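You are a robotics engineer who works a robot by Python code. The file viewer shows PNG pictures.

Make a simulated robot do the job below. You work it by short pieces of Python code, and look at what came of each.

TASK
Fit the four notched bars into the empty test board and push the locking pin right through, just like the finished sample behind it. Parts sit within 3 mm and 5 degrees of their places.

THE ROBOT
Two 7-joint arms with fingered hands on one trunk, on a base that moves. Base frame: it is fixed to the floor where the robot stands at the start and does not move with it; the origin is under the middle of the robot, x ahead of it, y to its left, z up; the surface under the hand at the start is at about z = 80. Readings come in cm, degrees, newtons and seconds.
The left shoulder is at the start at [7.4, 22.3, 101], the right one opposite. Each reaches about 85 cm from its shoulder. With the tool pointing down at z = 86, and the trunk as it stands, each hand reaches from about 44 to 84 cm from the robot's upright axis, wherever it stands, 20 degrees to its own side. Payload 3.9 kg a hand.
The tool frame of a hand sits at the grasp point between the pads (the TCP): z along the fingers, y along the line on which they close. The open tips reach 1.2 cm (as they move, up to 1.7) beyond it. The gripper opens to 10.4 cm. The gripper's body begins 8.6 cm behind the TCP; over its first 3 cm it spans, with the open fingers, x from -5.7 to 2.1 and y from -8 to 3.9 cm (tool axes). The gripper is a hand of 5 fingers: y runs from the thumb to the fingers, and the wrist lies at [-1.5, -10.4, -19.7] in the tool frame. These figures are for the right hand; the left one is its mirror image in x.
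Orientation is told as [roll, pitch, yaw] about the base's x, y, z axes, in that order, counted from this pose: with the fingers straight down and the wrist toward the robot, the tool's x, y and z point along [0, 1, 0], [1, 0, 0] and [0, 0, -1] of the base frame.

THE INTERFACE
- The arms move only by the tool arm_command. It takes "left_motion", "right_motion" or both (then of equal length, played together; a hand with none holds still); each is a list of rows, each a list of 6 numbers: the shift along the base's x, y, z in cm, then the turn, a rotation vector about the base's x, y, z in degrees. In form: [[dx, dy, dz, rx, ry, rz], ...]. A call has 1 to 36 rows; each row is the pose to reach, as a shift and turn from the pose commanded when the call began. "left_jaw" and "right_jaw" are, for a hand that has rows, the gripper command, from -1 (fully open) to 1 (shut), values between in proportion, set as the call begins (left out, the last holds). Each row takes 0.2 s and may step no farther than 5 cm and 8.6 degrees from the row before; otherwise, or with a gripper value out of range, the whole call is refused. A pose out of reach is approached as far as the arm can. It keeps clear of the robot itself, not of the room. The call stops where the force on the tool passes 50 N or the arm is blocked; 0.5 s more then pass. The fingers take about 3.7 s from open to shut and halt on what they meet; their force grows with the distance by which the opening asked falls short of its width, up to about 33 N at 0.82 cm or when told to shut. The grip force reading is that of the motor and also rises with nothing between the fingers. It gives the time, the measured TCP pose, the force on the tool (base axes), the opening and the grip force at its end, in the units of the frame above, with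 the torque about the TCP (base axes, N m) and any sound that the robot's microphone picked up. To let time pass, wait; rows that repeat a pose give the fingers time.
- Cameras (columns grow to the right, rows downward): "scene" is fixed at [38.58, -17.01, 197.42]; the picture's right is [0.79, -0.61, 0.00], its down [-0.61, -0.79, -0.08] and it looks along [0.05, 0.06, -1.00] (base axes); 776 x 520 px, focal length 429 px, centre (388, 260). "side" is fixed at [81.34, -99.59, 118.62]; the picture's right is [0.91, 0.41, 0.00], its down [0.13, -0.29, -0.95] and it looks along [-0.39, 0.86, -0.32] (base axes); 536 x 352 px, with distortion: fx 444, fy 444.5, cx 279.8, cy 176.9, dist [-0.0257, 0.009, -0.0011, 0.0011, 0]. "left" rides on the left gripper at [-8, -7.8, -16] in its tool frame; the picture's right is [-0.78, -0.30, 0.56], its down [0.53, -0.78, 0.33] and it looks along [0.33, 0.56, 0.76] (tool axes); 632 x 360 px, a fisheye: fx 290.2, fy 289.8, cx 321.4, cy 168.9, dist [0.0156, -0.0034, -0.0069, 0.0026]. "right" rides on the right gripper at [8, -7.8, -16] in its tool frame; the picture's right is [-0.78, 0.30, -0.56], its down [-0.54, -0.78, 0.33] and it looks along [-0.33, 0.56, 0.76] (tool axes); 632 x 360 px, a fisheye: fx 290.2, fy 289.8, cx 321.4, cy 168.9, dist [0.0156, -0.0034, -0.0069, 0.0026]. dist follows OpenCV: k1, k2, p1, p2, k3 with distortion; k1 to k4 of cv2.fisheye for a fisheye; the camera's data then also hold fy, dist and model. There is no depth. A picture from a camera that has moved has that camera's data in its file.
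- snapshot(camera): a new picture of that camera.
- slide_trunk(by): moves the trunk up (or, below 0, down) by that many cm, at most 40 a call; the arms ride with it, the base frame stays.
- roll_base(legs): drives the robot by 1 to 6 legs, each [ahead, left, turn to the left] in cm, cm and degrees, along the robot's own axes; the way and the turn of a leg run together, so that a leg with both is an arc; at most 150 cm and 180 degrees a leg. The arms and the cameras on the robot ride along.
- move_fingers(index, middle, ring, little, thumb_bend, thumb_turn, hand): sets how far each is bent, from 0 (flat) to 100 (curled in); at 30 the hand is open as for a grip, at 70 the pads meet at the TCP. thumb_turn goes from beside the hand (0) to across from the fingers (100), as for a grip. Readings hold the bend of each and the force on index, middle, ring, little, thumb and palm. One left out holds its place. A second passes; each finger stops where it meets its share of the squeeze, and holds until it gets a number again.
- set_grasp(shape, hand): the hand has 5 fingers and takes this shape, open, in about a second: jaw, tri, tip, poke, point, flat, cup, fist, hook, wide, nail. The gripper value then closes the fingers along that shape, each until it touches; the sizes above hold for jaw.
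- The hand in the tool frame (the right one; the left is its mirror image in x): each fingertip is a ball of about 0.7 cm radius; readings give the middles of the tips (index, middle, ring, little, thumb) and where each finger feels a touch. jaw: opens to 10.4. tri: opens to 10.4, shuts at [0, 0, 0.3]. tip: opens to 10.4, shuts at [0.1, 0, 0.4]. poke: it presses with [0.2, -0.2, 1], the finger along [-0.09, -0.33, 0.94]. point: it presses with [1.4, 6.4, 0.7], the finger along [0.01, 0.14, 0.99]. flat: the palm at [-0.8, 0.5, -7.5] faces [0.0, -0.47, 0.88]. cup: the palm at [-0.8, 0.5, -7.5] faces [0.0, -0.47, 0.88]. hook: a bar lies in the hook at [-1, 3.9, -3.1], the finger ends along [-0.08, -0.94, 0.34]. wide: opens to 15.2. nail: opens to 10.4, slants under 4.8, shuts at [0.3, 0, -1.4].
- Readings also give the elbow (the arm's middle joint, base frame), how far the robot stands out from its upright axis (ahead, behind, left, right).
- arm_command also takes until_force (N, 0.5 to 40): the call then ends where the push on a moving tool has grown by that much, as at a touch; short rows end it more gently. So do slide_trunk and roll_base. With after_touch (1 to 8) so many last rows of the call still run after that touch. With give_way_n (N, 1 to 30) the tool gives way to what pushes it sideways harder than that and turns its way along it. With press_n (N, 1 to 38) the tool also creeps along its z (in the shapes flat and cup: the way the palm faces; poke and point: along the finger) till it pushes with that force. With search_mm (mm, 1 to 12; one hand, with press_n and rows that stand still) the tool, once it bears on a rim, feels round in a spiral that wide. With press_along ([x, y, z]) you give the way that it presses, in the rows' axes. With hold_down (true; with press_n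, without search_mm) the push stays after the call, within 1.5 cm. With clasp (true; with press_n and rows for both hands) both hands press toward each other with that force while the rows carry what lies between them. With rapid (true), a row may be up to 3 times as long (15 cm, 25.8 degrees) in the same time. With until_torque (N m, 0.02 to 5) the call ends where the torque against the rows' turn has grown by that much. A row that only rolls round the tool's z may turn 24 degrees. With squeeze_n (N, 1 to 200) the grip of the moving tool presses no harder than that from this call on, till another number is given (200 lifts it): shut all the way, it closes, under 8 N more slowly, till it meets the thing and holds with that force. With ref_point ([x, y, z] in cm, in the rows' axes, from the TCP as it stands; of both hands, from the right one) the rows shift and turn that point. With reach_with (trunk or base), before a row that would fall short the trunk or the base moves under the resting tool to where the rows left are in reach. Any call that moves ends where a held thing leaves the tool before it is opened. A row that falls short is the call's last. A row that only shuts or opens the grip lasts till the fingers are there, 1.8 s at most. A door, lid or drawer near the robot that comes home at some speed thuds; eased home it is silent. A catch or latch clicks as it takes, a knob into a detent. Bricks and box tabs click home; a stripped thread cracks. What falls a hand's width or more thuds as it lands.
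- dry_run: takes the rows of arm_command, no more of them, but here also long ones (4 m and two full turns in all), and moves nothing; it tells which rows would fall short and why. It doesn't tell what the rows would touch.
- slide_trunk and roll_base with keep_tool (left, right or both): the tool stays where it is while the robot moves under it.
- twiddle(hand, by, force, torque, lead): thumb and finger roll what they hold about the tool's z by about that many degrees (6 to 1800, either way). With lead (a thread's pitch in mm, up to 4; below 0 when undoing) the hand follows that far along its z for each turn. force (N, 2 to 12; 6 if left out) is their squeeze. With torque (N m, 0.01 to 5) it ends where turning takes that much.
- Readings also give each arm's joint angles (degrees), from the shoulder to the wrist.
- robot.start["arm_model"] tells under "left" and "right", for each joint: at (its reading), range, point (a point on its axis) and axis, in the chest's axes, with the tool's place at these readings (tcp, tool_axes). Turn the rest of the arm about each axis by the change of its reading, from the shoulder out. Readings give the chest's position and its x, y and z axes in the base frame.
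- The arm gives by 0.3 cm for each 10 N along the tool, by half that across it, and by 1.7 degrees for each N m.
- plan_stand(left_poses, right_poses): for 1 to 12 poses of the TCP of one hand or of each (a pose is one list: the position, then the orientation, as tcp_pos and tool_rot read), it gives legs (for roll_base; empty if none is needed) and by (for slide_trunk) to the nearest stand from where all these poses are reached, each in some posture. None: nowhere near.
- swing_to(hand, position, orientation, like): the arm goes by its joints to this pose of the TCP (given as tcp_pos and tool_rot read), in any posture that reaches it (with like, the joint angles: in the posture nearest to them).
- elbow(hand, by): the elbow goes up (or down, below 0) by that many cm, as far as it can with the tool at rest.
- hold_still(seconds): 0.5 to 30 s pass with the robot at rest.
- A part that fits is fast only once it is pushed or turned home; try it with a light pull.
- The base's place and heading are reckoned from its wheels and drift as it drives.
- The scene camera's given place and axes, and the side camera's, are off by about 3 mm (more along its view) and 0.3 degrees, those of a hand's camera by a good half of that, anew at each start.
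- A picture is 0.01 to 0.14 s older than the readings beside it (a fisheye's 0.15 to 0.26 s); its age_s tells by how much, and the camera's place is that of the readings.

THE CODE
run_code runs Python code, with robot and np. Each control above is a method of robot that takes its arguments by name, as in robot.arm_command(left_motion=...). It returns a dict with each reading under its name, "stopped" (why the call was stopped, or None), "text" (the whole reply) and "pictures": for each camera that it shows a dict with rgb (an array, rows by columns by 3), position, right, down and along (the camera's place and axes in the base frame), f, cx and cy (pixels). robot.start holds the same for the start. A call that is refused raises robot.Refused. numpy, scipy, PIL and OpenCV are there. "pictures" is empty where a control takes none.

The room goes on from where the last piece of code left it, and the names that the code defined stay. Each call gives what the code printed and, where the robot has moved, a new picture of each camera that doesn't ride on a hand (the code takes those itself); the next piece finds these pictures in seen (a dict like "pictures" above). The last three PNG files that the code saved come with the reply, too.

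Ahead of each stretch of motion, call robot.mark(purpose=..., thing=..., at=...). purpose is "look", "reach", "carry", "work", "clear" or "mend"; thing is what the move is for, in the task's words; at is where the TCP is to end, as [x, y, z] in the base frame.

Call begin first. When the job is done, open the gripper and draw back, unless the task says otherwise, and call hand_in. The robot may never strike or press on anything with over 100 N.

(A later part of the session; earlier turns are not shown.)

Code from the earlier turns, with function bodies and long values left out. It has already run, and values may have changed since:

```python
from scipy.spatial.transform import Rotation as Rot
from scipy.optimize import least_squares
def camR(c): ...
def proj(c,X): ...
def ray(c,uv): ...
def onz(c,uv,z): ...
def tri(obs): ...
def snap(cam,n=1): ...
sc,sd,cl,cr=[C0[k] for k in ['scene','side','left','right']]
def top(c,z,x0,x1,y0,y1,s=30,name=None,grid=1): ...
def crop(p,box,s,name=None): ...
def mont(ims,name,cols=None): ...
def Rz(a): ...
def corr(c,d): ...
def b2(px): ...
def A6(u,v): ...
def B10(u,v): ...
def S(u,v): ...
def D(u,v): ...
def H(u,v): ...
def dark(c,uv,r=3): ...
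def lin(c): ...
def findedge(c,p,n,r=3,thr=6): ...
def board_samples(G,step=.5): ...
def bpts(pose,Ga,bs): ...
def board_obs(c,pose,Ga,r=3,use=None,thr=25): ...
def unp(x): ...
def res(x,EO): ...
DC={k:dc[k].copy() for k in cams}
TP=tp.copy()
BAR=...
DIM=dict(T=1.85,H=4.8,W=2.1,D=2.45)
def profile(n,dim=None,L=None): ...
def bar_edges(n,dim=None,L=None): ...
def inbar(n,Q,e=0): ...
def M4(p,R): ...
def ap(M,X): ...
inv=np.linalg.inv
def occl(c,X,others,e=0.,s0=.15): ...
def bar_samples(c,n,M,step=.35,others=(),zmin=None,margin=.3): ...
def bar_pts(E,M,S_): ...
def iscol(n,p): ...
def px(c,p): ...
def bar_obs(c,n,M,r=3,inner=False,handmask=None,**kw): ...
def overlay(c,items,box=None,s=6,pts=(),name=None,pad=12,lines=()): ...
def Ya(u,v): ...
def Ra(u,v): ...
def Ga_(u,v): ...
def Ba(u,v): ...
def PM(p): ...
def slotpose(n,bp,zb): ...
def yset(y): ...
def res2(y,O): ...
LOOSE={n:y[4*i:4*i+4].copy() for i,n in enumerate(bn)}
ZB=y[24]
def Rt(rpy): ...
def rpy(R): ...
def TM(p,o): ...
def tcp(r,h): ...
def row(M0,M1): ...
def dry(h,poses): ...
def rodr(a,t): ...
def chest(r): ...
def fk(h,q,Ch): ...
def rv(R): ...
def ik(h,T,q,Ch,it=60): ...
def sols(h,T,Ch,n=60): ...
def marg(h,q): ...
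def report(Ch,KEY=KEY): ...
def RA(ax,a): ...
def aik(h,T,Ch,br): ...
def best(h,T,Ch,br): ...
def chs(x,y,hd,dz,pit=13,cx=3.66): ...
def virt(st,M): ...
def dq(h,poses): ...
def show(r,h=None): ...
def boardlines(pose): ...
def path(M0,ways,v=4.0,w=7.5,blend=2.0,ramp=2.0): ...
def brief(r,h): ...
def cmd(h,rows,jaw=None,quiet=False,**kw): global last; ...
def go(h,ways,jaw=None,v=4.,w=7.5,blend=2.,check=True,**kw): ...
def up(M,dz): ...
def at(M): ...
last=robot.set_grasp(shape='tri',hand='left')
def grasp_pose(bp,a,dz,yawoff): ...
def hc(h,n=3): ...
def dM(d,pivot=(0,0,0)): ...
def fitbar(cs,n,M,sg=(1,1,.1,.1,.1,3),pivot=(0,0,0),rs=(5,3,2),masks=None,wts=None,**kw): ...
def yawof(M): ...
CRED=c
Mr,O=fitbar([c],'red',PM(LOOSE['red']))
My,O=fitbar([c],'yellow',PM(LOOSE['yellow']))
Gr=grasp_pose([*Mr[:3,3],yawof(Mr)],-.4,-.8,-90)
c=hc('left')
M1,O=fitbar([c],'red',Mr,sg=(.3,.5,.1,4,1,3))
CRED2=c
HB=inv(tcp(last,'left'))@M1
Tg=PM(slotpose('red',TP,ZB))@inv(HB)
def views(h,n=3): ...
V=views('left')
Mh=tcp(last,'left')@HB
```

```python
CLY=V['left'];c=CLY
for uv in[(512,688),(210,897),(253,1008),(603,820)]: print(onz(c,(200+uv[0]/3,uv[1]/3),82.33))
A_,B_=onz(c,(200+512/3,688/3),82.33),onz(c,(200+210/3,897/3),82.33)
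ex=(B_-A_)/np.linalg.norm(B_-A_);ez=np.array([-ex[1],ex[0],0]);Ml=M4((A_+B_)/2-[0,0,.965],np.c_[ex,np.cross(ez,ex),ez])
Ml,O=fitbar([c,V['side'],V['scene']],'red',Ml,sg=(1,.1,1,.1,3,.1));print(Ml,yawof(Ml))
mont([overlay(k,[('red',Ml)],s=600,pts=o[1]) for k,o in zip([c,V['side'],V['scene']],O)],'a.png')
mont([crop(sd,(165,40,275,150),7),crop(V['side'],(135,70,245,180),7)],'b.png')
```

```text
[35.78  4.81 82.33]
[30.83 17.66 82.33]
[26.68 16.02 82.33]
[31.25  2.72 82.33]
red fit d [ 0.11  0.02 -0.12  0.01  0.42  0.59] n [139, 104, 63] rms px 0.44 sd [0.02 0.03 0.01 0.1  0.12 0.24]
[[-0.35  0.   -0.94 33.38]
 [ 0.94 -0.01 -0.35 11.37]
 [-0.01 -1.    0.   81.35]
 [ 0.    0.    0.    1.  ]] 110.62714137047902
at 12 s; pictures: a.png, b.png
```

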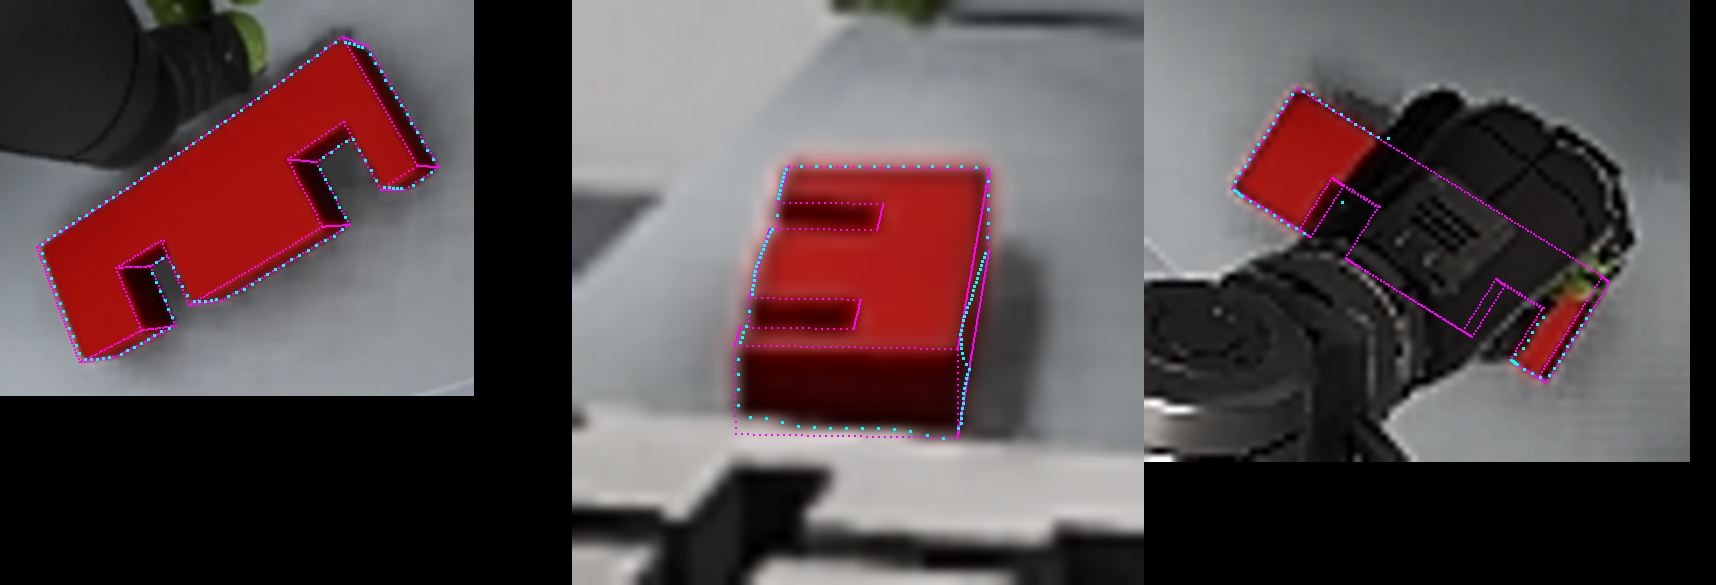

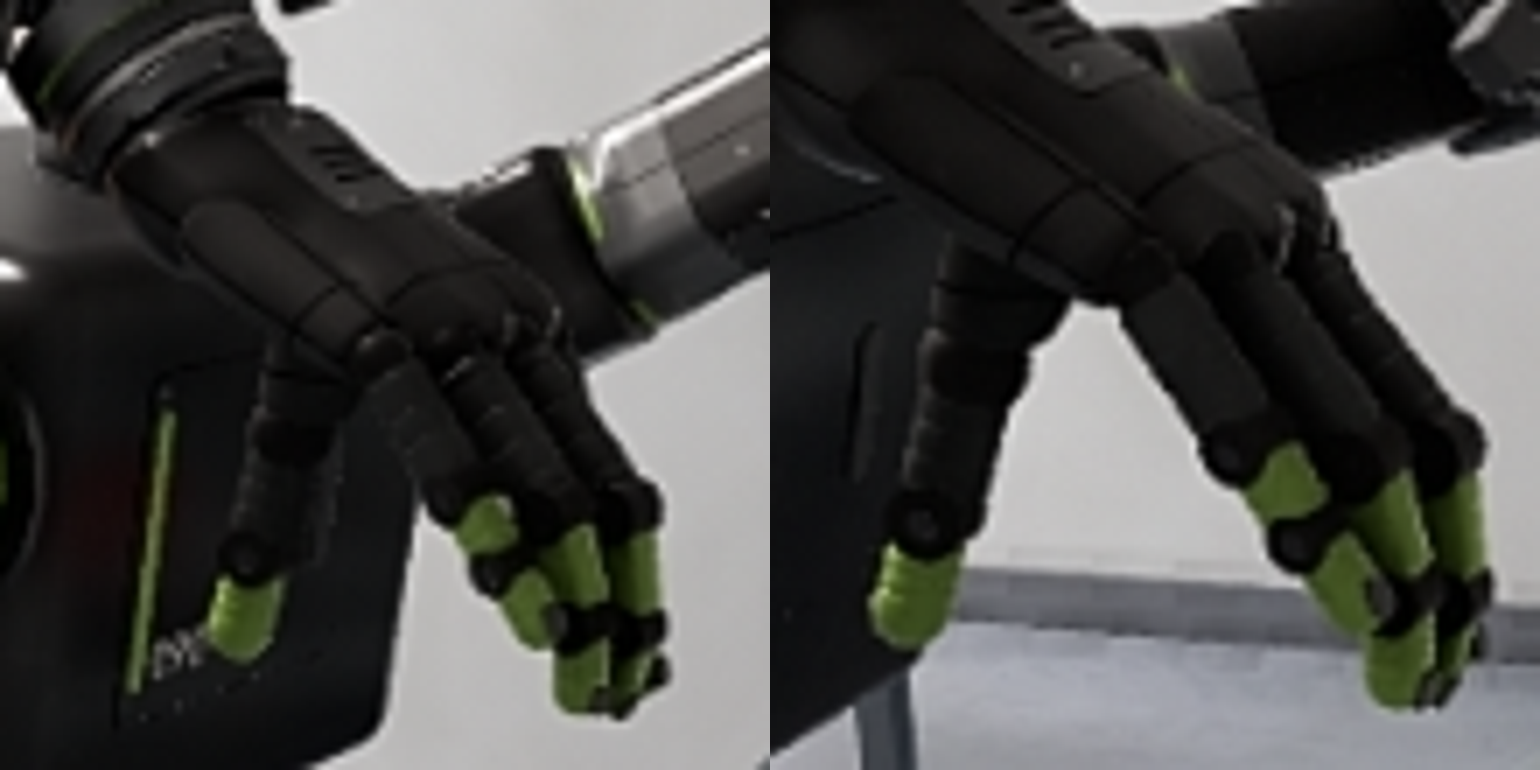

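```python
ex=Ml[:3,0].copy();ex[2]=0;ex/=np.linalg.norm(ex);ez=np.array([-ex[1],ex[0],0]);Ml=M4([Ml[0,3],Ml[1,3],81.37],np.c_[ex,np.cross(ez,ex),ez])
def lgrasp(phi,a=-2.61,d=.95,h=.1):
    y_=-ex;z_=-np.cos(np.radians(phi))*np.array([0,0,1.])-np.sin(np.radians(phi))*ez
    p=ap(Ml,[a,0,DIM['H']-d])+[0,0,h]-.3*z_
    return M4(p,np.c_[np.cross(y_,z_),y_,z_])
Ch=chest(last);Mput=PM(slotpose('red',TP,ZB))
def bb(h,T,Ch,br):
    q,el=aik(h,T,Ch,br)
    if not len(q): return None
    k=el[:,2]>90
    if not k.any(): return None
    q=q[k];m=marg(h,q);i=np.argmax(m);return int(m[i]),np.round(q[i]).astype(int).tolist(),np.round(el[k][i]).astype(int).tolist()
for dz in(0,12):
  for phi in(20,35,45,55):
    g=lgrasp(phi);p=Mput@inv(Ml)@g
    print(dz,phi)
    for nm,T in(('pick',g),('up',up(g,7)),('put',p),('putup',up(p,6))):
        print('   ',nm,bb('left',T,up(Ch,dz),1),bb('left',T,up(Ch,dz),-1))
```

```text
0 20
    pick (8, [152, 93, -138, 136, -80, 52, 133], [-5, 30, 100]) (8, [152, 93, -138, 136, 100, -52, -47], [-5, 30, 100])
    up (9, [158, 90, -129, 134, -70, 61, 136], [-4, 30, 101]) (9, [158, 90, -129, 134, 110, -61, -44], [-4, 30, 101])
    put (22, [108, 15, -123, 63, 1, 93, 140], [31, 11, 103]) (15, [87, 19, -81, 63, 148, -99, -18], [29, 13, 93])
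    putup (21, [112, 18, -117, 67, 0, 94, 148], [30, 12, 105]) (14, [90, 20, -75, 67, 149, -100, -10], [30, 13, 94])
0 35
    pick (0, [162, 109, -147, 145, -99, 55, 130], [-8, 28, 92]) (0, [162, 109, -147, 145, 81, -55, -50], [-8, 28, 92])
    up (0, [167, 102, -135, 144, -85, 60, 135], [-6, 29, 95]) (0, [167, 102, -135, 144, 95, -60, -45], [-6, 29, 95])
    put (31, [110, 21, -114, 73, -13, 82, 141], [30, 14, 104]) (22, [91, 23, -81, 73, 141, -91, -22], [29, 15, 95])
    putup (29, [119, 21, -117, 74, -6, 85, 142], [29, 13, 109]) (20, [94, 23, -75, 74, 142, -94, -15], [29, 15, 97])
0 45
    pick (-4, [150, 113, -141, 149, -109, 46, 127], [-12, 26, 91]) (-4, [150, 113, -141, 149, 71, -46, -53], [-12, 26, 91])
    up (-5, [166, 111, -135, 149, -95, 60, 132], [-8, 27, 91]) (-5, [166, 111, -135, 149, 85, -60, -48], [-8, 27, 91])
    put (33, [114, 24, -114, 80, -18, 75, 139], [29, 15, 106]) (28, [92, 26, -78, 80, 134, -87, -22], [28, 16, 96])
    putup (30, [121, 24, -114, 80, -13, 78, 142], [28, 15, 110]) (25, [97, 26, -75, 80, 137, -90, -17], [28, 16, 98])
0 55
    pick (-7, [142, 118, -141, 152, -121, 36, 123], [-15, 24, 91]) (-7, [142, 118, -141, 152, 59, -36, -57], [-15, 24, 91])
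    up (-9, [154, 116, -129, 154, -104, 50, 126], [-12, 26, 90]) (-9, [154, 116, -129, 154, 76, -50, -54], [-12, 26, 90])
    put (33, [118, 27, -114, 88, -23, 67, 138], [27, 16, 108]) (33, [94, 29, -78, 88, 128, -81, -23], [27, 17, 97])
    putup (31, [125, 26, -114, 87, -18, 71, 140], [26, 16, 112]) (29, [101, 29, -78, 87, 134, -84, -20], [28, 17, 101])
12 20
    pick (13, [117, 86, -132, 131, -96, 28, 131], [-2, 30, 113]) (13, [117, 86, -132, 131, 84, -28, -49], [-2, 30, 113])
    up (9, [136, 91, -135, 135, -87, 42, 131], [-4, 30, 112]) (9, [136, 91, -135, 135, 93, -42, -49], [-4, 30, 112])
    put (20, [94, 9, -126, 48, -3, 95, 131], [32, 7, 106]) (15, [81, 13, -93, 48, 148, -99, -36], [30, 9, 101])
    putup (22, [101, 13, -123, 58, -3, 93, 136], [32, 10, 111]) (16, [83, 17, -84, 58, 146, -99, -26], [29, 11, 102])
12 35
    pick (7, [115, 91, -138, 137, -136, 19, 153], [-5, 30, 112]) (7, [115, 91, -138, 137, 44, -19, -27], [-5, 30, 112])
    up (1, [142, 102, -144, 143, -108, 38, 132], [-9, 28, 108]) (1, [142, 102, -144, 143, 72, -38, -48], [-9, 28, 108])
    put (33, [95, 18, -111, 64, -23, 81, 134], [30, 12, 108]) (26, [82, 20, -87, 64, 137, -88, -35], [28, 13, 102])
    putup (33, [102, 20, -111, 70, -20, 82, 138], [30, 13, 112]) (25, [87, 22, -84, 70, 138, -89, -28], [28, 14, 104])
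12 45
    pick (5, [-6, 94, -27, 139, 159, 18, -152], [-3, 30, 114]) (5, [110, 93, -141, 139, -5, -16, 9], [-5, 30, 111])
    up (-1, [140, 109, -147, 146, -122, 32, 130], [-12, 27, 106]) (-1, [140, 109, -147, 146, 58, -32, -50], [-12, 27, 106])
    put (37, [97, 22, -108, 74, -31, 73, 135], [29, 14, 109]) (33, [83, 24, -84, 74, 129, -82, -34], [27, 15, 102])
    putup (34, [105, 24, -111, 78, -25, 73, 137], [29, 15, 114]) (30, [87, 25, -81, 78, 131, -84, -28], [28, 16, 105])
12 55
    pick (5, [101, 91, -141, 138, 131, 24, -139], [-5, 30, 111]) (5, [101, 91, -141, 138, -49, -24, 41], [-5, 30, 111])
    up (-3, [129, 110, -147, 147, -148, 21, 143], [-13, 26, 107]) (-3, [129, 110, -147, 147, 32, -21, -37], [-13, 26, 107])
    put (36, [100, 26, -108, 83, -38, 64, 135], [28, 16, 111]) (40, [84, 28, -84, 83, 123, -75, -34], [26, 17, 103])
    putup (34, [109, 27, -111, 87, -31, 65, 137], [28, 17, 115]) (37, [89, 29, -81, 87, 125, -78, -28], [27, 17, 106])
at 12 s; pictures: none, as the robot has not moved
```

```python
def pl(T): return [float(v) for v in list(T[:3,3])+list(rpy(T[:3,:3]))]
FL=M4([0,0,0],Rz(180))
for phi in(35,45,55):
    g=lgrasp(phi)@FL;p=Mput@inv(Ml)@g;print(phi)
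    for nm,T in(('pick',g),('up',up(g,7)),('put',p),('putup',up(p,6))):
        print('   ',nm,bb('right',T,Ch,1),bb('right',T,Ch,-1))
    print(robot.plan_stand(right_poses=[pl(g),pl(up(g,7)),pl(p)])['text'])
print('left')
for st in[(1,-37,12,0),(-9,-28,12,0),(-1.5,-26,32,0),(-2,-34,18,0)]:
    print(st);g=lgrasp(52);p=Mput@inv(Ml)@g
    for nm,T in(('pre',g@M4([0,0,-6],np.eye(3))),('pick',g),('up',up(g,7)),('put',p),('putup',up(p,6))):
        print('   ',nm,bb('left',T,chs(*st),-1))
```

```text
35
    pick (11, [110, -11, -99, 102, -132, 53, -158], [40, -32, 105]) (12, [97, -10, -90, 102, 44, -63, 10], [40, -32, 98])
    up (12, [127, -11, -99, 101, -117, 46, -157], [37, -32, 114]) (13, [115, -10, -90, 101, 58, -57, 14], [40, -32, 108])
    put (30, [112, 17, -117, 74, -8, 75, 141], [43, -47, 105]) (28, [87, 19, -75, 74, 136, -87, -16], [42, -49, 93])
    putup (27, [119, 17, -117, 75, -4, 78, 145], [42, -48, 109]) (25, [92, 19, -72, 75, 138, -89, -10], [43, -49, 96])
legs: [[7.5, 0.0, 0.0]]
by: 0.0
45
    pick (11, [105, -12, -99, 106, -147, 62, -157], [40, -31, 102]) (12, [90, -11, -90, 106, 29, -70, 9], [39, -32, 94])
    up (11, [115, -11, -93, 106, -135, 61, -159], [39, -32, 108]) (11, [111, -11, -90, 106, 44, -65, 17], [40, -32, 105])
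    put (30, [116, 19, -117, 81, -13, 68, 140], [43, -49, 107]) (32, [90, 22, -75, 81, 130, -82, -16], [42, -50, 94])
    putup (29, [123, 19, -117, 81, -9, 71, 143], [42, -49, 111]) (29, [95, 21, -72, 81, 133, -85, -11], [43, -50, 97])
legs: []
by: 0.0
55
    pick (6, [113, -16, -108, 108, -157, 64, -144], [38, -29, 106]) (11, [86, -12, -93, 108, 15, -73, 7], [38, -31, 92])
    up (10, [109, -13, -93, 110, -149, 70, -161], [39, -31, 104]) (10, [103, -12, -90, 110, 29, -73, 14], [40, -31, 101])
    put (30, [121, 21, -117, 88, -19, 60, 140], [42, -50, 110]) (38, [94, 25, -78, 88, 126, -76, -17], [43, -52, 97])
    putup (30, [128, 21, -117, 87, -14, 64, 142], [41, -50, 113]) (34, [99, 24, -75, 87, 129, -80, -13], [43, -51, 100])
legs: []
by: 0.0
left
(1, -37, 12, 0)
    pre (2, [124, 133, -105, 141, 112, -48, -100], [-21, 7, 93])
    pick (9, [132, 126, -120, 134, 104, -43, -99], [-17, 10, 91])
    up (8, [138, 123, -108, 136, 107, -54, -88], [-15, 12, 91])
    put (26, [97, 43, -84, 89, 137, -89, -34], [24, 12, 99])
    putup (22, [105, 43, -84, 88, 142, -92, -30], [24, 12, 102])
(-9, -28, 12, 0)
    pre (-3, [162, 111, -147, 147, 68, -46, -51], [-17, 25, 91])
    pick (6, [137, 92, -138, 138, 53, -24, -35], [-12, 28, 100])
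    up (5, [158, 95, -141, 139, 74, -37, -46], [-13, 27, 99])
    put (24, [100, 19, -87, 60, 138, -91, -38], [23, 10, 100])
    putup (20, [106, 18, -87, 59, 142, -94, -34], [23, 10, 103])
(-1.5, -26, 32, 0)
    pre (-4, [148, 67, -147, 148, 26, -19, 3], [-13, 28, 110])
    pick (5, [134, 59, -141, 138, 6, -17, 21], [-8, 29, 109])
    up (4, [150, 60, -141, 140, 46, -14, -6], [-11, 27, 113])
    put (18, [102, -4, -90, 57, 140, -90, -38], [23, 10, 100])
    putup (18, [107, -4, -87, 56, 143, -93, -35], [23, 10, 103])
(-2, -34, 18, 0)
    pre (0, [144, 117, -126, 143, 93, -46, -79], [-20, 15, 91])
    pick (9, [139, 105, -135, 135, 90, -30, -80], [-16, 18, 96])
    up (7, [159, 107, -135, 136, 95, -47, -73], [-15, 18, 93])
    put (24, [100, 26, -87, 74, 138, -90, -37], [23, 11, 99])
    putup (21, [106, 26, -87, 73, 143, -93, -33], [23, 11, 103])
at 12 s; pictures: scene, side
```

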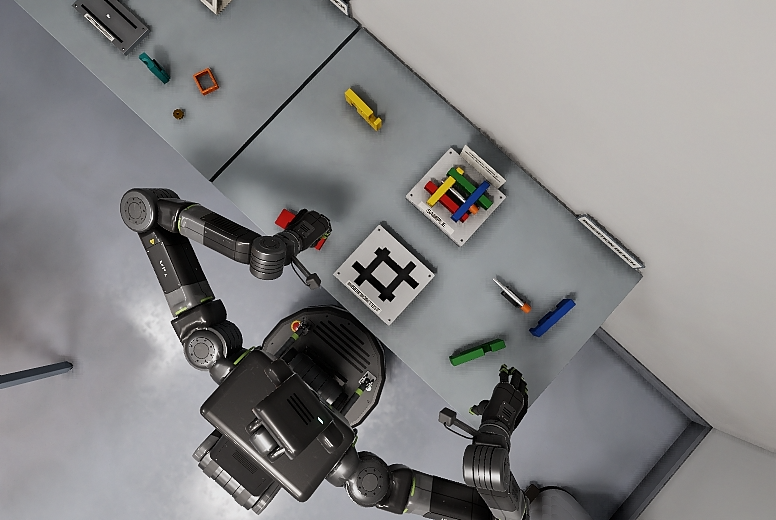

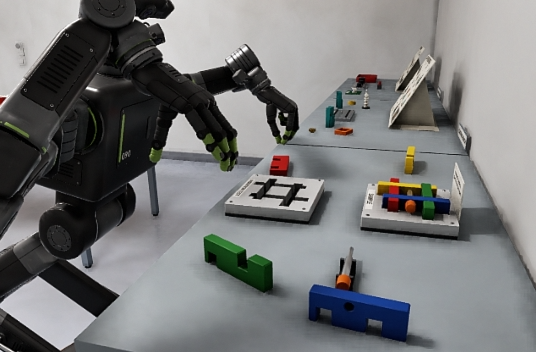

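```python
def handpts(h,T,open_=7.):
    s=1 if h=='right' else -1
    p=[[s*x,y,z] for x in(-5.8,2.4) for y in(-open_,open_) for z in(-12.9,1.1)]+[[s*10,-9,-17],[s*10,-6,-14]]
    return ap(T,np.array(p))
def simswing(h,q0,q1,Ch,open_=7.):
    for t in np.linspace(0,1,11):
        q=np.array(q0)*(1-t)+np.array(q1)*t;T,P_,_=fk(h,q,Ch);print('%.1f'%t,np.round(T[:3,3]),'z axis',T[:3,2],'low %.1f'%handpts(h,T,open_)[:,2].min(),'wrist',np.round(P_[5]),'cam',np.round(handpts(h,T)[-1]))
st=(-8,-34,12,0);g=lgrasp(55);p=Mput@inv(Ml)@g
for nm,T in(('pick',g),('up',up(g,6)),('up12',up(g,12)),('put',p),('putup',up(p,6))): print('   ',nm,bb('left',T,chs(*st),-1))
def likeq(h,T,Ch,br,ez=101):
    q,el=aik(h,T,Ch,br);k=(marg(h,q)>3)&(q[:,2]<0)&(q[:,0]>0);q=q[k];el=el[k];return q[np.argmin(abs(el[:,2]-ez)+.1*abs(q[:,2]+80))]
q1=likeq('left',up(g,9),chs(*st),-1);print(q1)
simswing('left',last['left_joint angles'],q1,chs(*st),4)
print(robot.plan_stand(left_poses=[pl(g),pl(up(g,7)),pl(p)])['text'])
```

```text
pick (12, [134, 103, -132, 131, 84, -23, -74], [-16, 20, 97])
    up (11, [155, 107, -135, 133, 88, -40, -72], [-16, 20, 94])
    up12 (12, [157, 103, -126, 132, 95, -47, -68], [-14, 20, 96])
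    put (23, [102, 27, -90, 65, 139, -91, -42], [21, 8, 101])
    putup (20, [109, 27, -90, 64, 143, -95, -39], [21, 8, 104])
[101.77 101.12 -84.   132.69  97.17 -30.65 -71.4 ]
0.0 [28. -4. 90.] z axis [ 0.01 -0.   -1.  ] low 89.3 wrist [ 17.  -5. 110.] cam [ 24. -15. 104.]
0.1 [ 23. -10.  89.] z axis [-0.22 -0.36 -0.91] low 85.2 wrist [ 17.  -3. 110.] cam [ 23. -15. 107.]
0.2 [ 19. -16.  92.] z axis [-0.37 -0.69 -0.62] low 85.8 wrist [ 17.  -1. 109.] cam [ 23. -13. 110.]
0.3 [ 18. -19.  98.] z axis [-0.37 -0.91 -0.21] low 90.9 wrist [ 17.   0. 108.] cam [ 25. -10. 112.]
0.4 [ 20. -20. 105.] z axis [-0.2  -0.95  0.24] low 95.5 wrist [ 17.   2. 108.] cam [ 28.  -5. 112.]
0.5 [ 24. -17. 111.] z axis [ 0.11 -0.81  0.58] low 98.6 wrist [ 17.   4. 107.] cam [ 29.   1. 110.]
0.6 [ 30. -11. 113.] z axis [ 0.47 -0.51  0.72] low 100.7 wrist [ 16.   5. 106.] cam [ 30.   6. 106.]
0.7 [ 34.  -3. 111.] z axis [ 0.77 -0.15  0.62] low 99.6 wrist [ 15.   7. 105.] cam [ 28.   9. 100.]
0.8 [ 36.   3. 105.] z axis [0.94 0.16 0.3 ] low 94.5 wrist [ 15.   9. 105.] cam [24. 10. 95.]
0.9 [35.  7. 98.] z axis [ 0.93  0.32 -0.14] low 91.1 wrist [ 14.  10. 104.] cam [18.  9. 91.]
1.0 [31.  8. 91.] z axis [ 0.77  0.29 -0.57] low 88.1 wrist [ 13.  12. 103.] cam [12.  7. 91.]
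legs: [[0.0, -7.5, 0.0]]
by: 0.0
at 12 s; pictures: scene, side
```

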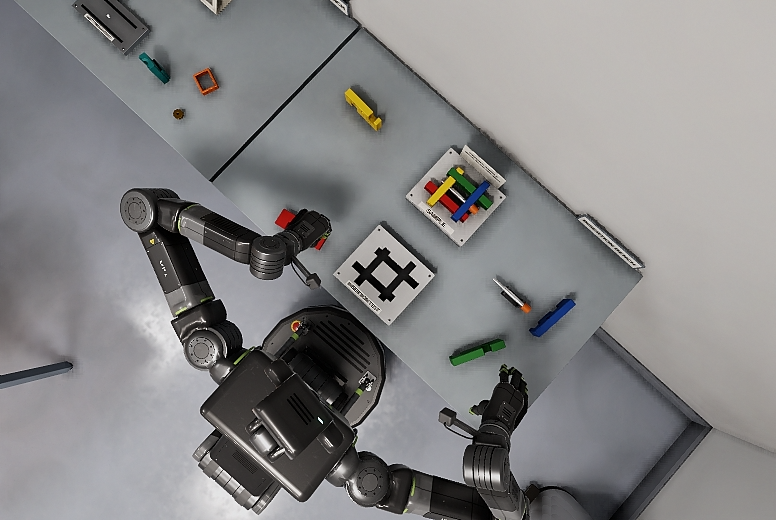

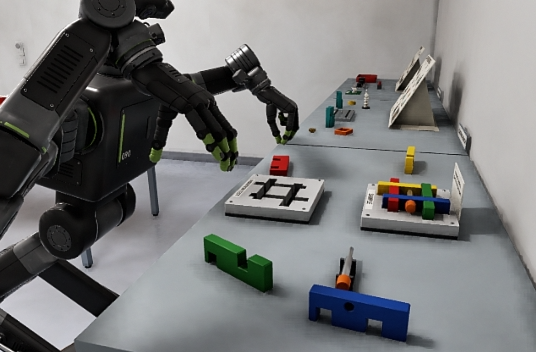

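```python
robot.mark(purpose='mend',thing='red notched bar',at=at(g))
last=robot.roll_base(legs=[[-8.0,-6.6,0.0]]);brief(last,'left');print(last['robot x, y, heading'])
Tp=up(g,10);q1=likeq('left',Tp,chest(last),-1)
try:
    last=robot.swing_to(hand='left',position=pl(Tp)[:3],orientation=pl(Tp)[3:],like=[float(v) for v in q1]);brief(last,'left')
except robot.Refused as e: print('refused',e)
```

```text
t 13.4 stopped: None {'tcp_pos': [28.31, -3.91, 90.52], 'tool_rot': [-0.1, -0.4, 13.1], 'wrist_force': [-0.5, -0.4, -0.6], 'ft_torque': [-0.02, -0.03, 0.01], 'grip_width': 0.01, 'grip_force': 2.8, 'bend': [70.0, 71.0, 99.0, 100.0, 70.0, 100.0], 'finger forces': [0.0, 0.1, 0.0, 0.0, 0.0, 0.1], 'fingertips': [[-0.85, 0.48, 0.42], [0.92, 0.42, 0.31], [2.43, -0.61, -6.12], [3.74, -0.73, -6.72], [-0.03, -0.4, 0.21]], 'joint angles': [112.3, 67.4, -76.9, 140.7, -106.7, 90.6, -106.7], 'elbow': [2.63, 21.21, 104.07]} {'chest position': [-4.19, -33.38, 102.03]}
[-7.78, -34.13, 11.5]
t 18.6 stopped: None {'tcp_pos': [30.46, 7.62, 91.73], 'tool_rot': [55.1, 0.0, -69.6], 'wrist_force': [0.2, -0.2, 0.4], 'ft_torque': [0.02, -0.04, 0.04], 'grip_width': 0.01, 'grip_force': 3.1, 'bend': [70.0, 71.0, 99.0, 100.0, 70.0, 100.0], 'finger forces': [0.1, 0.0, 0.1, 0.0, 0.1, 0.0], 'fingertips': [[-0.85, 0.48, 0.42], [0.92, 0.42, 0.31], [2.43, -0.61, -6.12], [3.74, -0.73, -6.72], [-0.03, -0.4, 0.21]], 'joint angles': [102.1, 102.2, -82.2, 133.2, 99.4, -32.3, -72.1], 'elbow': [-16.71, 20.22, 101.31]} {'chest position': [-4.21, -33.29, 101.82]}
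at 19 s; pictures: scene, side
```

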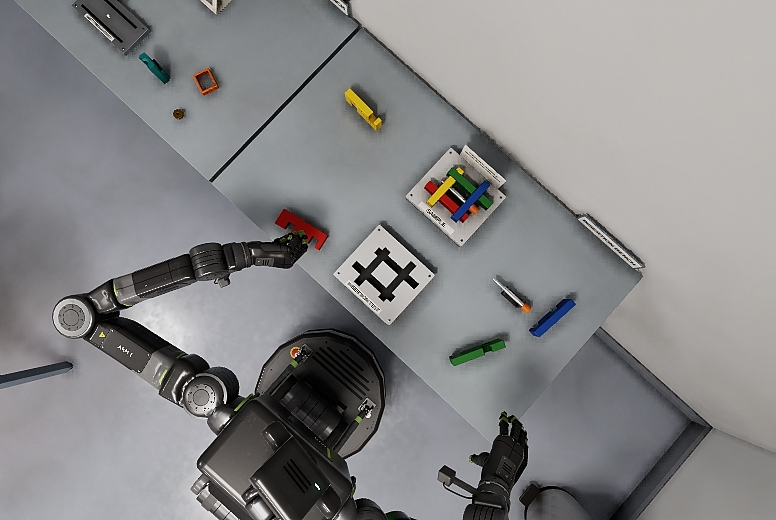

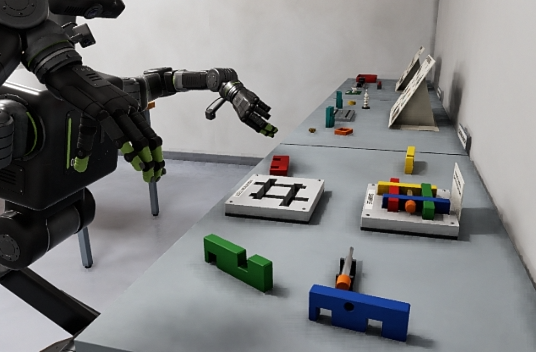

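```python
last=robot.set_grasp(shape='tip',hand='left');brief(last,'left')
go('left',[up(g,3.5)@M4([0,0,-1],np.eye(3))],jaw=-.86,v=2.5)
V=views('left');c=V['left']
def tipsW(h): return ap(tcp(last,h),np.array(last[h+'_fingertips']))
def ball(c,X,r):
    d=X-c['position'];d/=np.linalg.norm(d);a=np.cross(d,[0,0,1.]);a/=np.linalg.norm(a);b=np.cross(d,a);t=np.linspace(0,2*np.pi,40)[:,None];return X+r*(np.cos(t)*a+np.sin(t)*b)
def balls(c,h): return [ball(c,X,r) for X,r in zip(tipsW(h),[.7,.7,.7,.7,.8])]
Ml2,O=fitbar([c],'red',Ml,sg=(1,.1,1,.1,3,.1))
overlay(c,[('red',Ml2)],box=(150,0,632,360),s=3,lines=[boardlines(TP)]+balls(c,'left'),pts=O[0][1],name='a.png')
mont([overlay(V[k],[('red',Ml)],s=700,lines=balls(V[k],'left'),pad=20) for k in('scene','side')],'b.png')
```

```text
t 19.5 stopped: None {'tcp_pos': [30.48, 7.61, 91.76], 'tool_rot': [55.1, 0.0, -69.6], 'wrist_force': [0.0, -0.2, 0.0], 'ft_torque': [-0.02, -0.02, 0.01], 'grip_width': 9.51, 'grip_force': 0.1, 'bend': [33.0, 92.0, 96.0, 97.0, 34.0, 99.0], 'finger forces': [0.0, 0.1, 0.0, 0.0, 0.1, 0.1], 'fingertips': [[-0.21, 5.35, 0.44], [1.02, -0.47, -4.37], [2.54, -0.52, -5.74], [3.62, -0.93, -6.34], [0.02, -5.74, 0.14]], 'joint angles': [102.2, 102.2, -82.2, 133.2, 99.3, -32.3, -72.1], 'elbow': [-16.71, 20.22, 101.31]} {'chest position': [-4.21, -33.29, 101.82]}
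t 21.1 stopped: None {'tcp_pos': [30.08, 7.24, 85.73], 'tool_rot': [55.2, 0.0, -69.0], 'wrist_force': [0.1, 0.1, 0.0], 'ft_torque': [-0.01, -0.03, 0.02], 'grip_width': 9.46, 'grip_force': 0.1, 'bend': [34.0, 93.0, 95.0, 96.0, 34.0, 98.0], 'finger forces': [0.0, 0.0, 0.0, 0.0, 0.1, 0.1], 'fingertips': [[0.07, 5.13, 0.33], [0.85, -0.33, -4.67], [2.35, -0.74, -5.57], [3.62, -0.83, -6.26], [-0.05, -5.57, 0.21]], 'joint angles': [94.9, 103.2, -89.9, 134.9, 89.5, -20.4, -71.2], 'elbow': [-16.77, 19.93, 102.04]} {"left joints allow a turn about the tool's z of": [180.0, -10.0], 'chest position': [-4.21, -33.29, 101.82]}
red fit d [ 0.11  0.49 -0.13  0.01 -0.44  0.  ] n [118] rms px 0.33 sd [0.02 0.01 0.03 0.09 0.29 0.08]
at 21 s; pictures: scene, side, a.png, b.png
```

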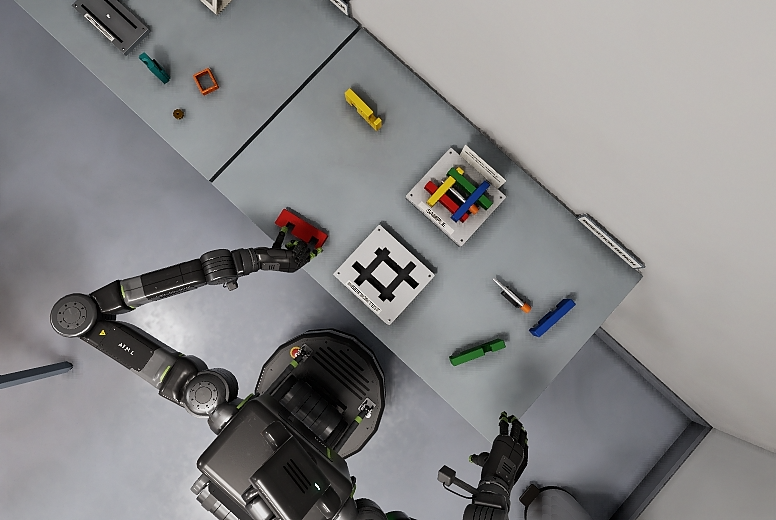

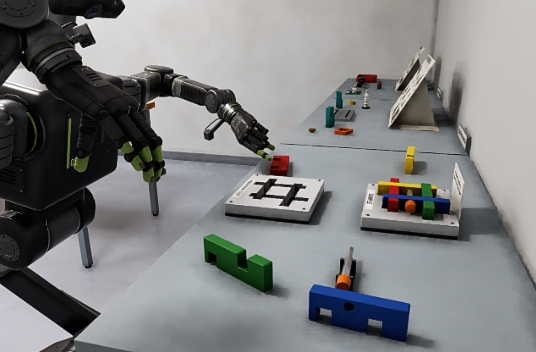

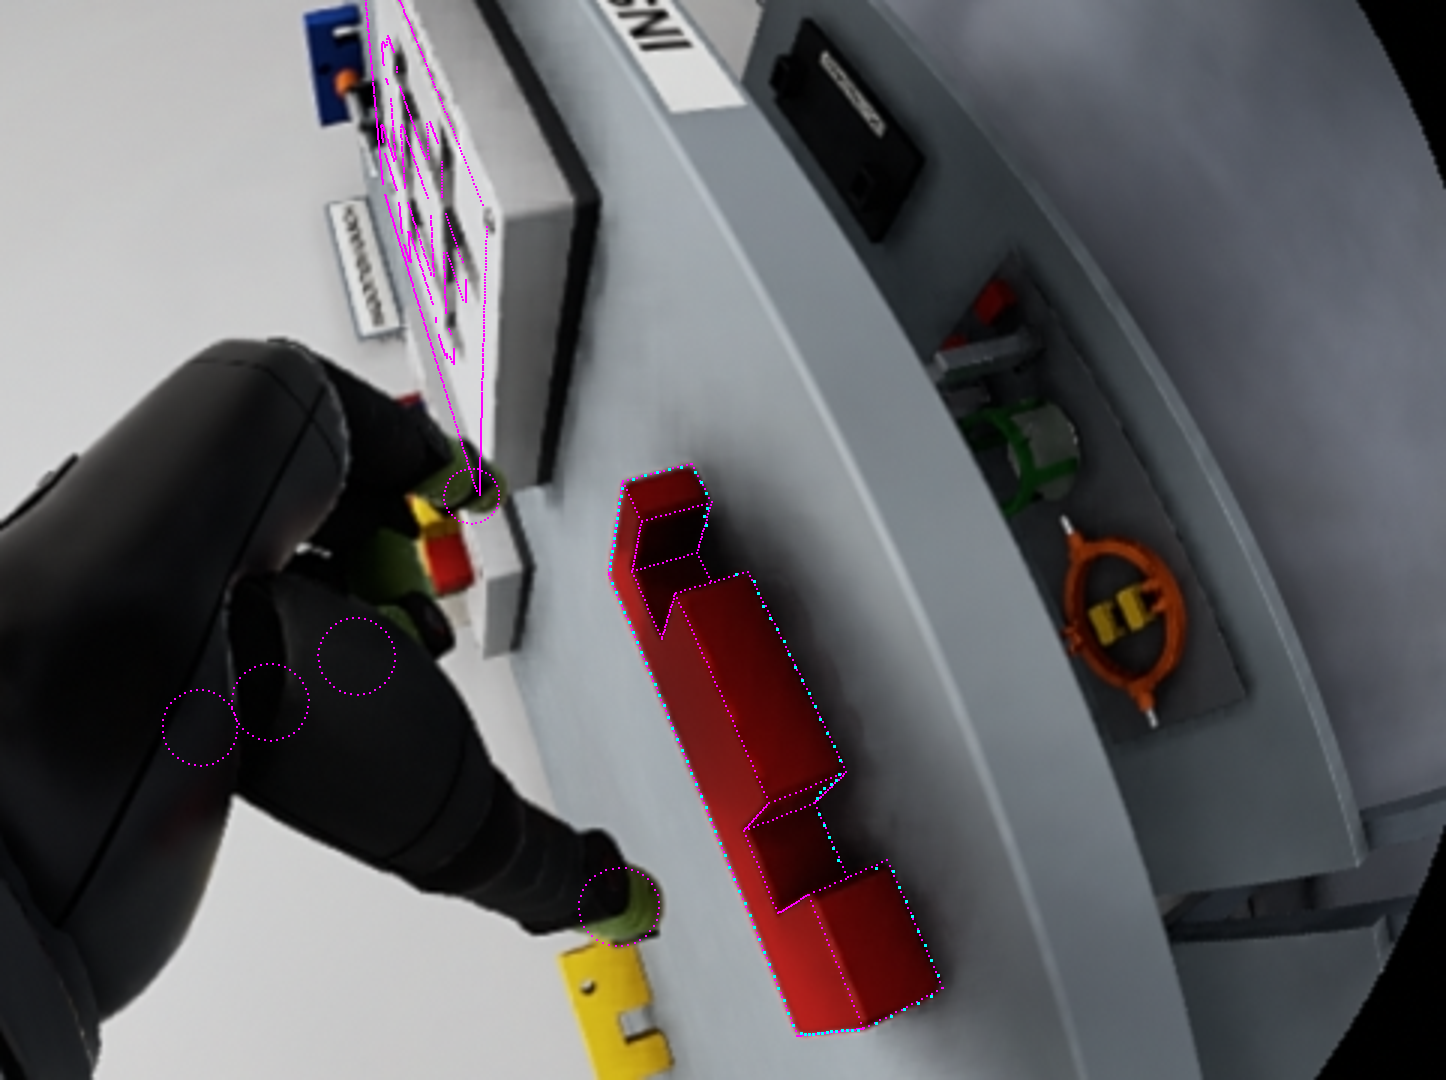

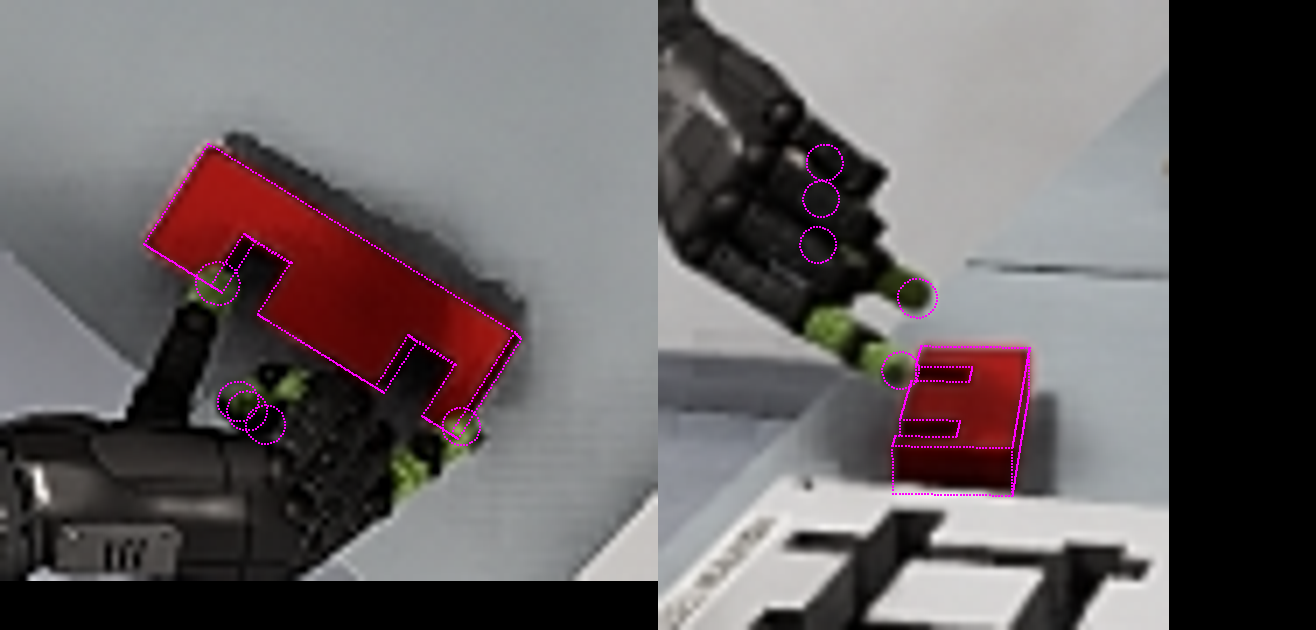

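```python
DIM['R']=.12
def bar_pts(E,M,S_,c=None):
    e=E[S_[:,0].astype(int)];d=e[:,1]-e[:,0];X=e[:,0]+S_[:,1:2]*d;t=d/np.linalg.norm(d,axis=1)[:,None]
    if c is not None:
        m=np.cross(t,ap(inv(M),c['position'])-X);m/=np.linalg.norm(m,axis=1)[:,None];s=e[:,2]+e[:,3];m*=np.sign((m*s).sum(1))[:,None]
        m=np.where(S_[:,2:3]>0,m,s*.7071);X=X+DIM['R']*(m-s)
    return ap(M,X),t@M[:3,:3].T
def bar_res(c,n,M,o):
    S_,q,nn=o
    return ((proj(c,bar_pts(bar_edges(n),M,S_,c)[0])-q)*nn).sum(1) if len(S_) else np.zeros(0)
def fitbar(cs,n,M,sg=(1,1,.1,.1,.1,3),pivot=(0,0,0),rs=(5,3,2),masks=None,wts=None,**kw):
    d=np.zeros(6);sg=np.array(sg,float)
    for r in rs:
        O=[bar_obs(c,n,M@dM(d,pivot),r=r if c.get('model')=='fisheye' else min(r,2.5),handmask=None if masks is None else masks[i],**kw) for i,c in enumerate(cs)]
        def f(d): return np.concatenate([d/sg]+[bar_res(c,n,M@dM(d,pivot),o)/.5*(1 if wts is None else wts[i]) for i,(c,o) in enumerate(zip(cs,O))])
        s=least_squares(f,d,loss='soft_l1' if r>2 else 'cauchy');d=s.x
    print(n,'fit d',d,'n',[len(o[0]) for o in O],'med px %.2f'%(np.median(abs(s.fun[6:]))*.5),'sd',np.sqrt(np.diag(inv(s.jac.T@s.jac+1e-6*np.eye(6)))))
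    return M@dM(d,pivot),O
CLY2=c;FREE=(1,1,1,4,4,4)
sets=[(CRED,Mr),(CRED2,M1),(CLY,Ml),(CLY2,Ml2)]
sets=[(k,fitbar([k],'red',M,sg=FREE)[0]) for k,M in sets];Os=[bar_obs(k,'red',M,r=2) for k,M in sets]
keep=dict(DIM)
def f(z):
    DIM.update(zip('THWDR',z[24:29]));BAR['red']['N']=[(z[29],1),(z[30],1)]
    return np.concatenate([bar_res(k,'red',M@dM(z[6*i:6*i+6]),o)/.3 for i,((k,M),o) in enumerate(zip(sets,Os))]+[z[:24]/3])
s=least_squares(f,np.r_[np.zeros(24),[DIM[k] for k in 'THWDR'],-4.66,2.885],loss='cauchy');f(s.x)
print(s.x[:24].reshape(4,6),s.x[24:],np.median(abs(s.fun))*.3,np.sqrt(np.diag(inv(s.jac.T@s.jac)))[24:])
```

```text
red fit d [-0.02  0.01 -0.    0.78 -0.01 -0.09] n [91] med px 0.07 sd [0.02 0.02 0.06 0.25 0.34 0.17]
red fit d [-0.02 -0.01 -0.15  1.78  0.53 -0.18] n [72] med px 0.11 sd [0.01 0.04 0.11 0.43 0.33 0.22]
red fit d [-0.09 -0.1   0.03  0.15  0.37  1.63] n [139] med px 0.24 sd [0.04 0.08 0.02 0.87 0.16 0.31]
red fit d [ 0.02 -0.07  0.13 -0.67 -0.04  0.03] n [118] med px 0.11 sd [0.02 0.01 0.03 0.18 0.32 0.12]
[[-0.01 -0.03 -0.02 -1.14 -0.   -0.02]
 [-0.01 -0.02  0.01 -1.25 -0.08 -0.  ]
 [ 0.07  0.12 -0.09  0.01 -0.15 -0.66]
 [ 0.    0.04 -0.04  1.02  0.27  0.05]] [ 2.05  4.74  2.09  2.39  0.27 -4.68  2.86] 0.08177375307575815 [0.03 0.02 0.03 0.02 0.05 0.01 0.02]
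at 21 s; pictures: none, as the robot has not moved
```

```python
s=least_squares(lambda z:np.r_[f(z),(z[28]-.1)*np.ones(200)/.01],np.r_[np.zeros(24),[keep[k] for k in 'THWD'],.1,-4.66,2.885],loss='cauchy');f(s.x)
print(s.x[:24].reshape(4,6),s.x[24:],np.median(abs(s.fun[:-224]))*.3)
print([ (M@dM(s.x[6*i:6*i+6]))[:3] for i,(k,M) in enumerate(sets)])
Ml2,O=fitbar([c],'red',Ml,sg=(1,1,1,.5,1,.5))
print(Ml2)
crop(c,(280,130,400,330),6,'a.png')
# thumb and index from the picture
for uv,i in(((150+625/3,906/3),4),((150+479/3,487/3),0)):
    X=tipsW('left')[i];d=ray(c,uv);Y=c['position']+d*((X-c['position'])@d);print(ap(inv(tcp(last,'left')),Y))
```

```text
[[ 0.   -0.05 -0.05 -1.19  0.18 -0.09]
 [ 0.01 -0.05 -0.03 -1.5   0.04 -0.06]
 [ 0.16  0.3  -0.13  0.46 -0.22 -0.84]
 [-0.01  0.07 -0.14  0.89  0.28  0.07]] [ 1.97  4.71  2.17  2.41  0.1  -4.69  2.87] 0.08452593704687578
[array([[-0.24, -0.97, -0.01, 32.58],
       [ 0.97, -0.24,  0.  , 15.96],
       [-0.  , -0.01,  1.  , 80.33]]), array([[-0.21, -0.98,  0.02, 32.36],
       [ 0.98, -0.21,  0.01, 15.86],
       [-0.  ,  0.02,  1.  , 80.1 ]]), array([[-0.35, -0.01, -0.94, 33.45],
       [ 0.94, -0.02, -0.35, 11.47],
       [-0.01, -1.  ,  0.01, 81.16]]), array([[-0.36, -0.  , -0.93, 33.46],
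       [ 0.93, -0.  , -0.36, 11.53],
       [-0.  , -1.  ,  0.  , 80.88]])]
red fit d [ 0.12  0.49 -0.13  0.21 -0.19  0.1 ] n [118] med px 0.10 sd [0.01 0.01 0.03 0.17 0.29 0.11]
[[-0.36 -0.   -0.93 33.46]
 [ 0.93 -0.   -0.36 11.53]
 [-0.   -1.    0.   80.88]
 [ 0.    0.    0.    1.  ]]
[-0.15 -5.58  0.26]
[-0.2   5.27  0.35]
at 21 s; pictures: a.png
```

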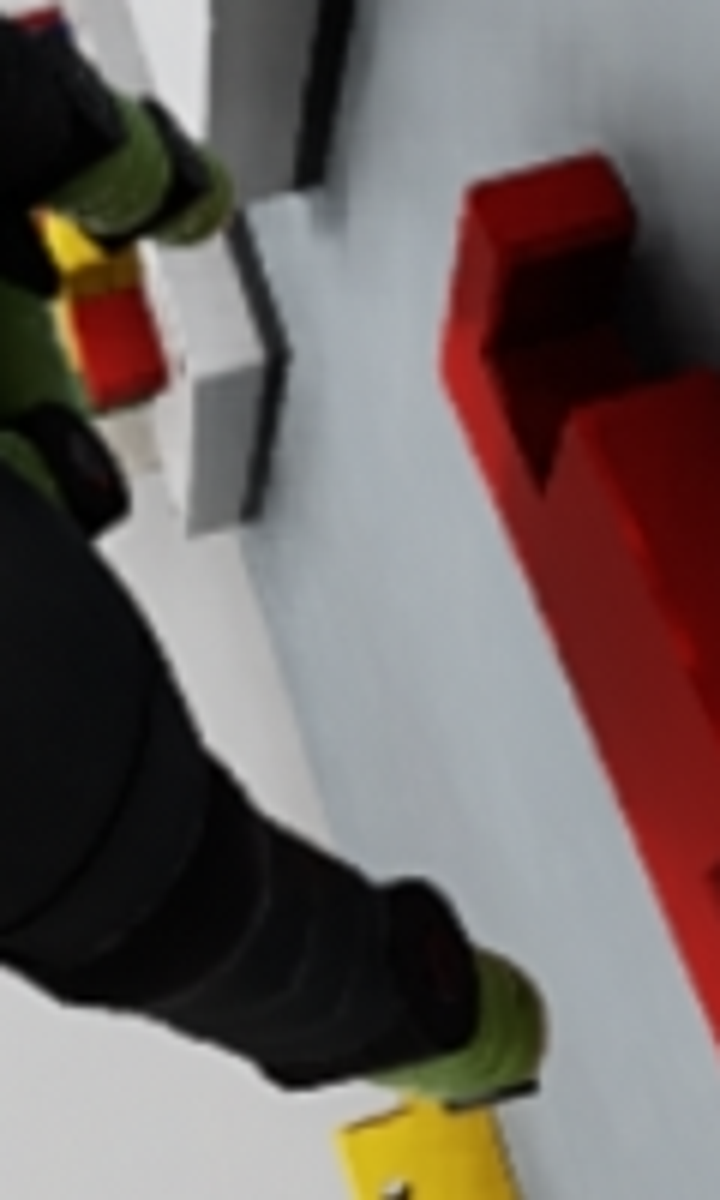

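```python
DIM.update(T=1.94,H=4.66,W=2.17,D=2.39,R=.1)
ex=Ml2[:3,0].copy();ex[2]=0;ex/=np.linalg.norm(ex);ez=np.array([-ex[1],ex[0],0]);Ml=M4(Ml2[:3,3],np.c_[ex,np.cross(ez,ex),ez])
g=lgrasp(55);mid=np.array([-.12,-.165,.3])
g[:3,3]=ap(Ml,[2.82-5.435,-.12,DIM['H']-1.15])-g[:3,:3]@mid
robot.mark(purpose='mend',thing='red notched bar',at=at(g));print(pl(g))
go('left',[g],v=.8,until_force=4)
c=hc('left');M1,O=fitbar([c],'red',Ml,sg=(1,1,1,.5,1,.5))
print(ap(inv(M1),tipsW('left'))[[0,4]])
overlay(c,[('red',M1)],s=1000,lines=[balls(c,'left')[i] for i in(0,4)],pts=O[0][1],name='a.png',pad=25)
```

```text
[31.00315745803079, 7.621682410215443, 81.27354469401064, 54.99999999999999, 1.2722218725854067e-14, -69.18118597939795]
t 23.7 stopped: None {'tcp_pos': [30.86, 7.61, 81.15], 'tool_rot': [54.7, 0.0, -69.3], 'wrist_force': [-0.2, 1.2, -1.1], 'ft_torque': [0.0, 0.02, -0.02], 'grip_width': 9.37, 'grip_force': 0.0, 'bend': [32.0, 93.0, 95.0, 96.0, 34.0, 98.0], 'finger forces': [0.2, 0.0, 0.0, 0.1, 0.1, 0.1], 'fingertips': [[0.06, 5.61, 0.3], [0.85, -0.33, -4.67], [2.35, -0.74, -5.57], [3.62, -0.83, -6.26], [0.03, -5.77, 0.18]], 'joint angles': [89.9, 99.6, -94.7, 131.3, 83.6, -13.0, -71.0], 'elbow': [-15.05, 20.55, 101.65]} {"left joints allow a turn about the tool's z of": [190.0, 0.0], 'chest position': [-4.21, -33.29, 101.82]}
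red fit d [-0.23 -0.04 -0.7  -1.81 -0.32  0.16] n [68] med px 0.25 sd [0.09 0.01 0.14 0.41 0.86 0.18]
[[-8.09 -0.21  4.3 ]
 [ 3.29 -0.29  4.32]]
at 24 s; pictures: scene, side, a.png
```

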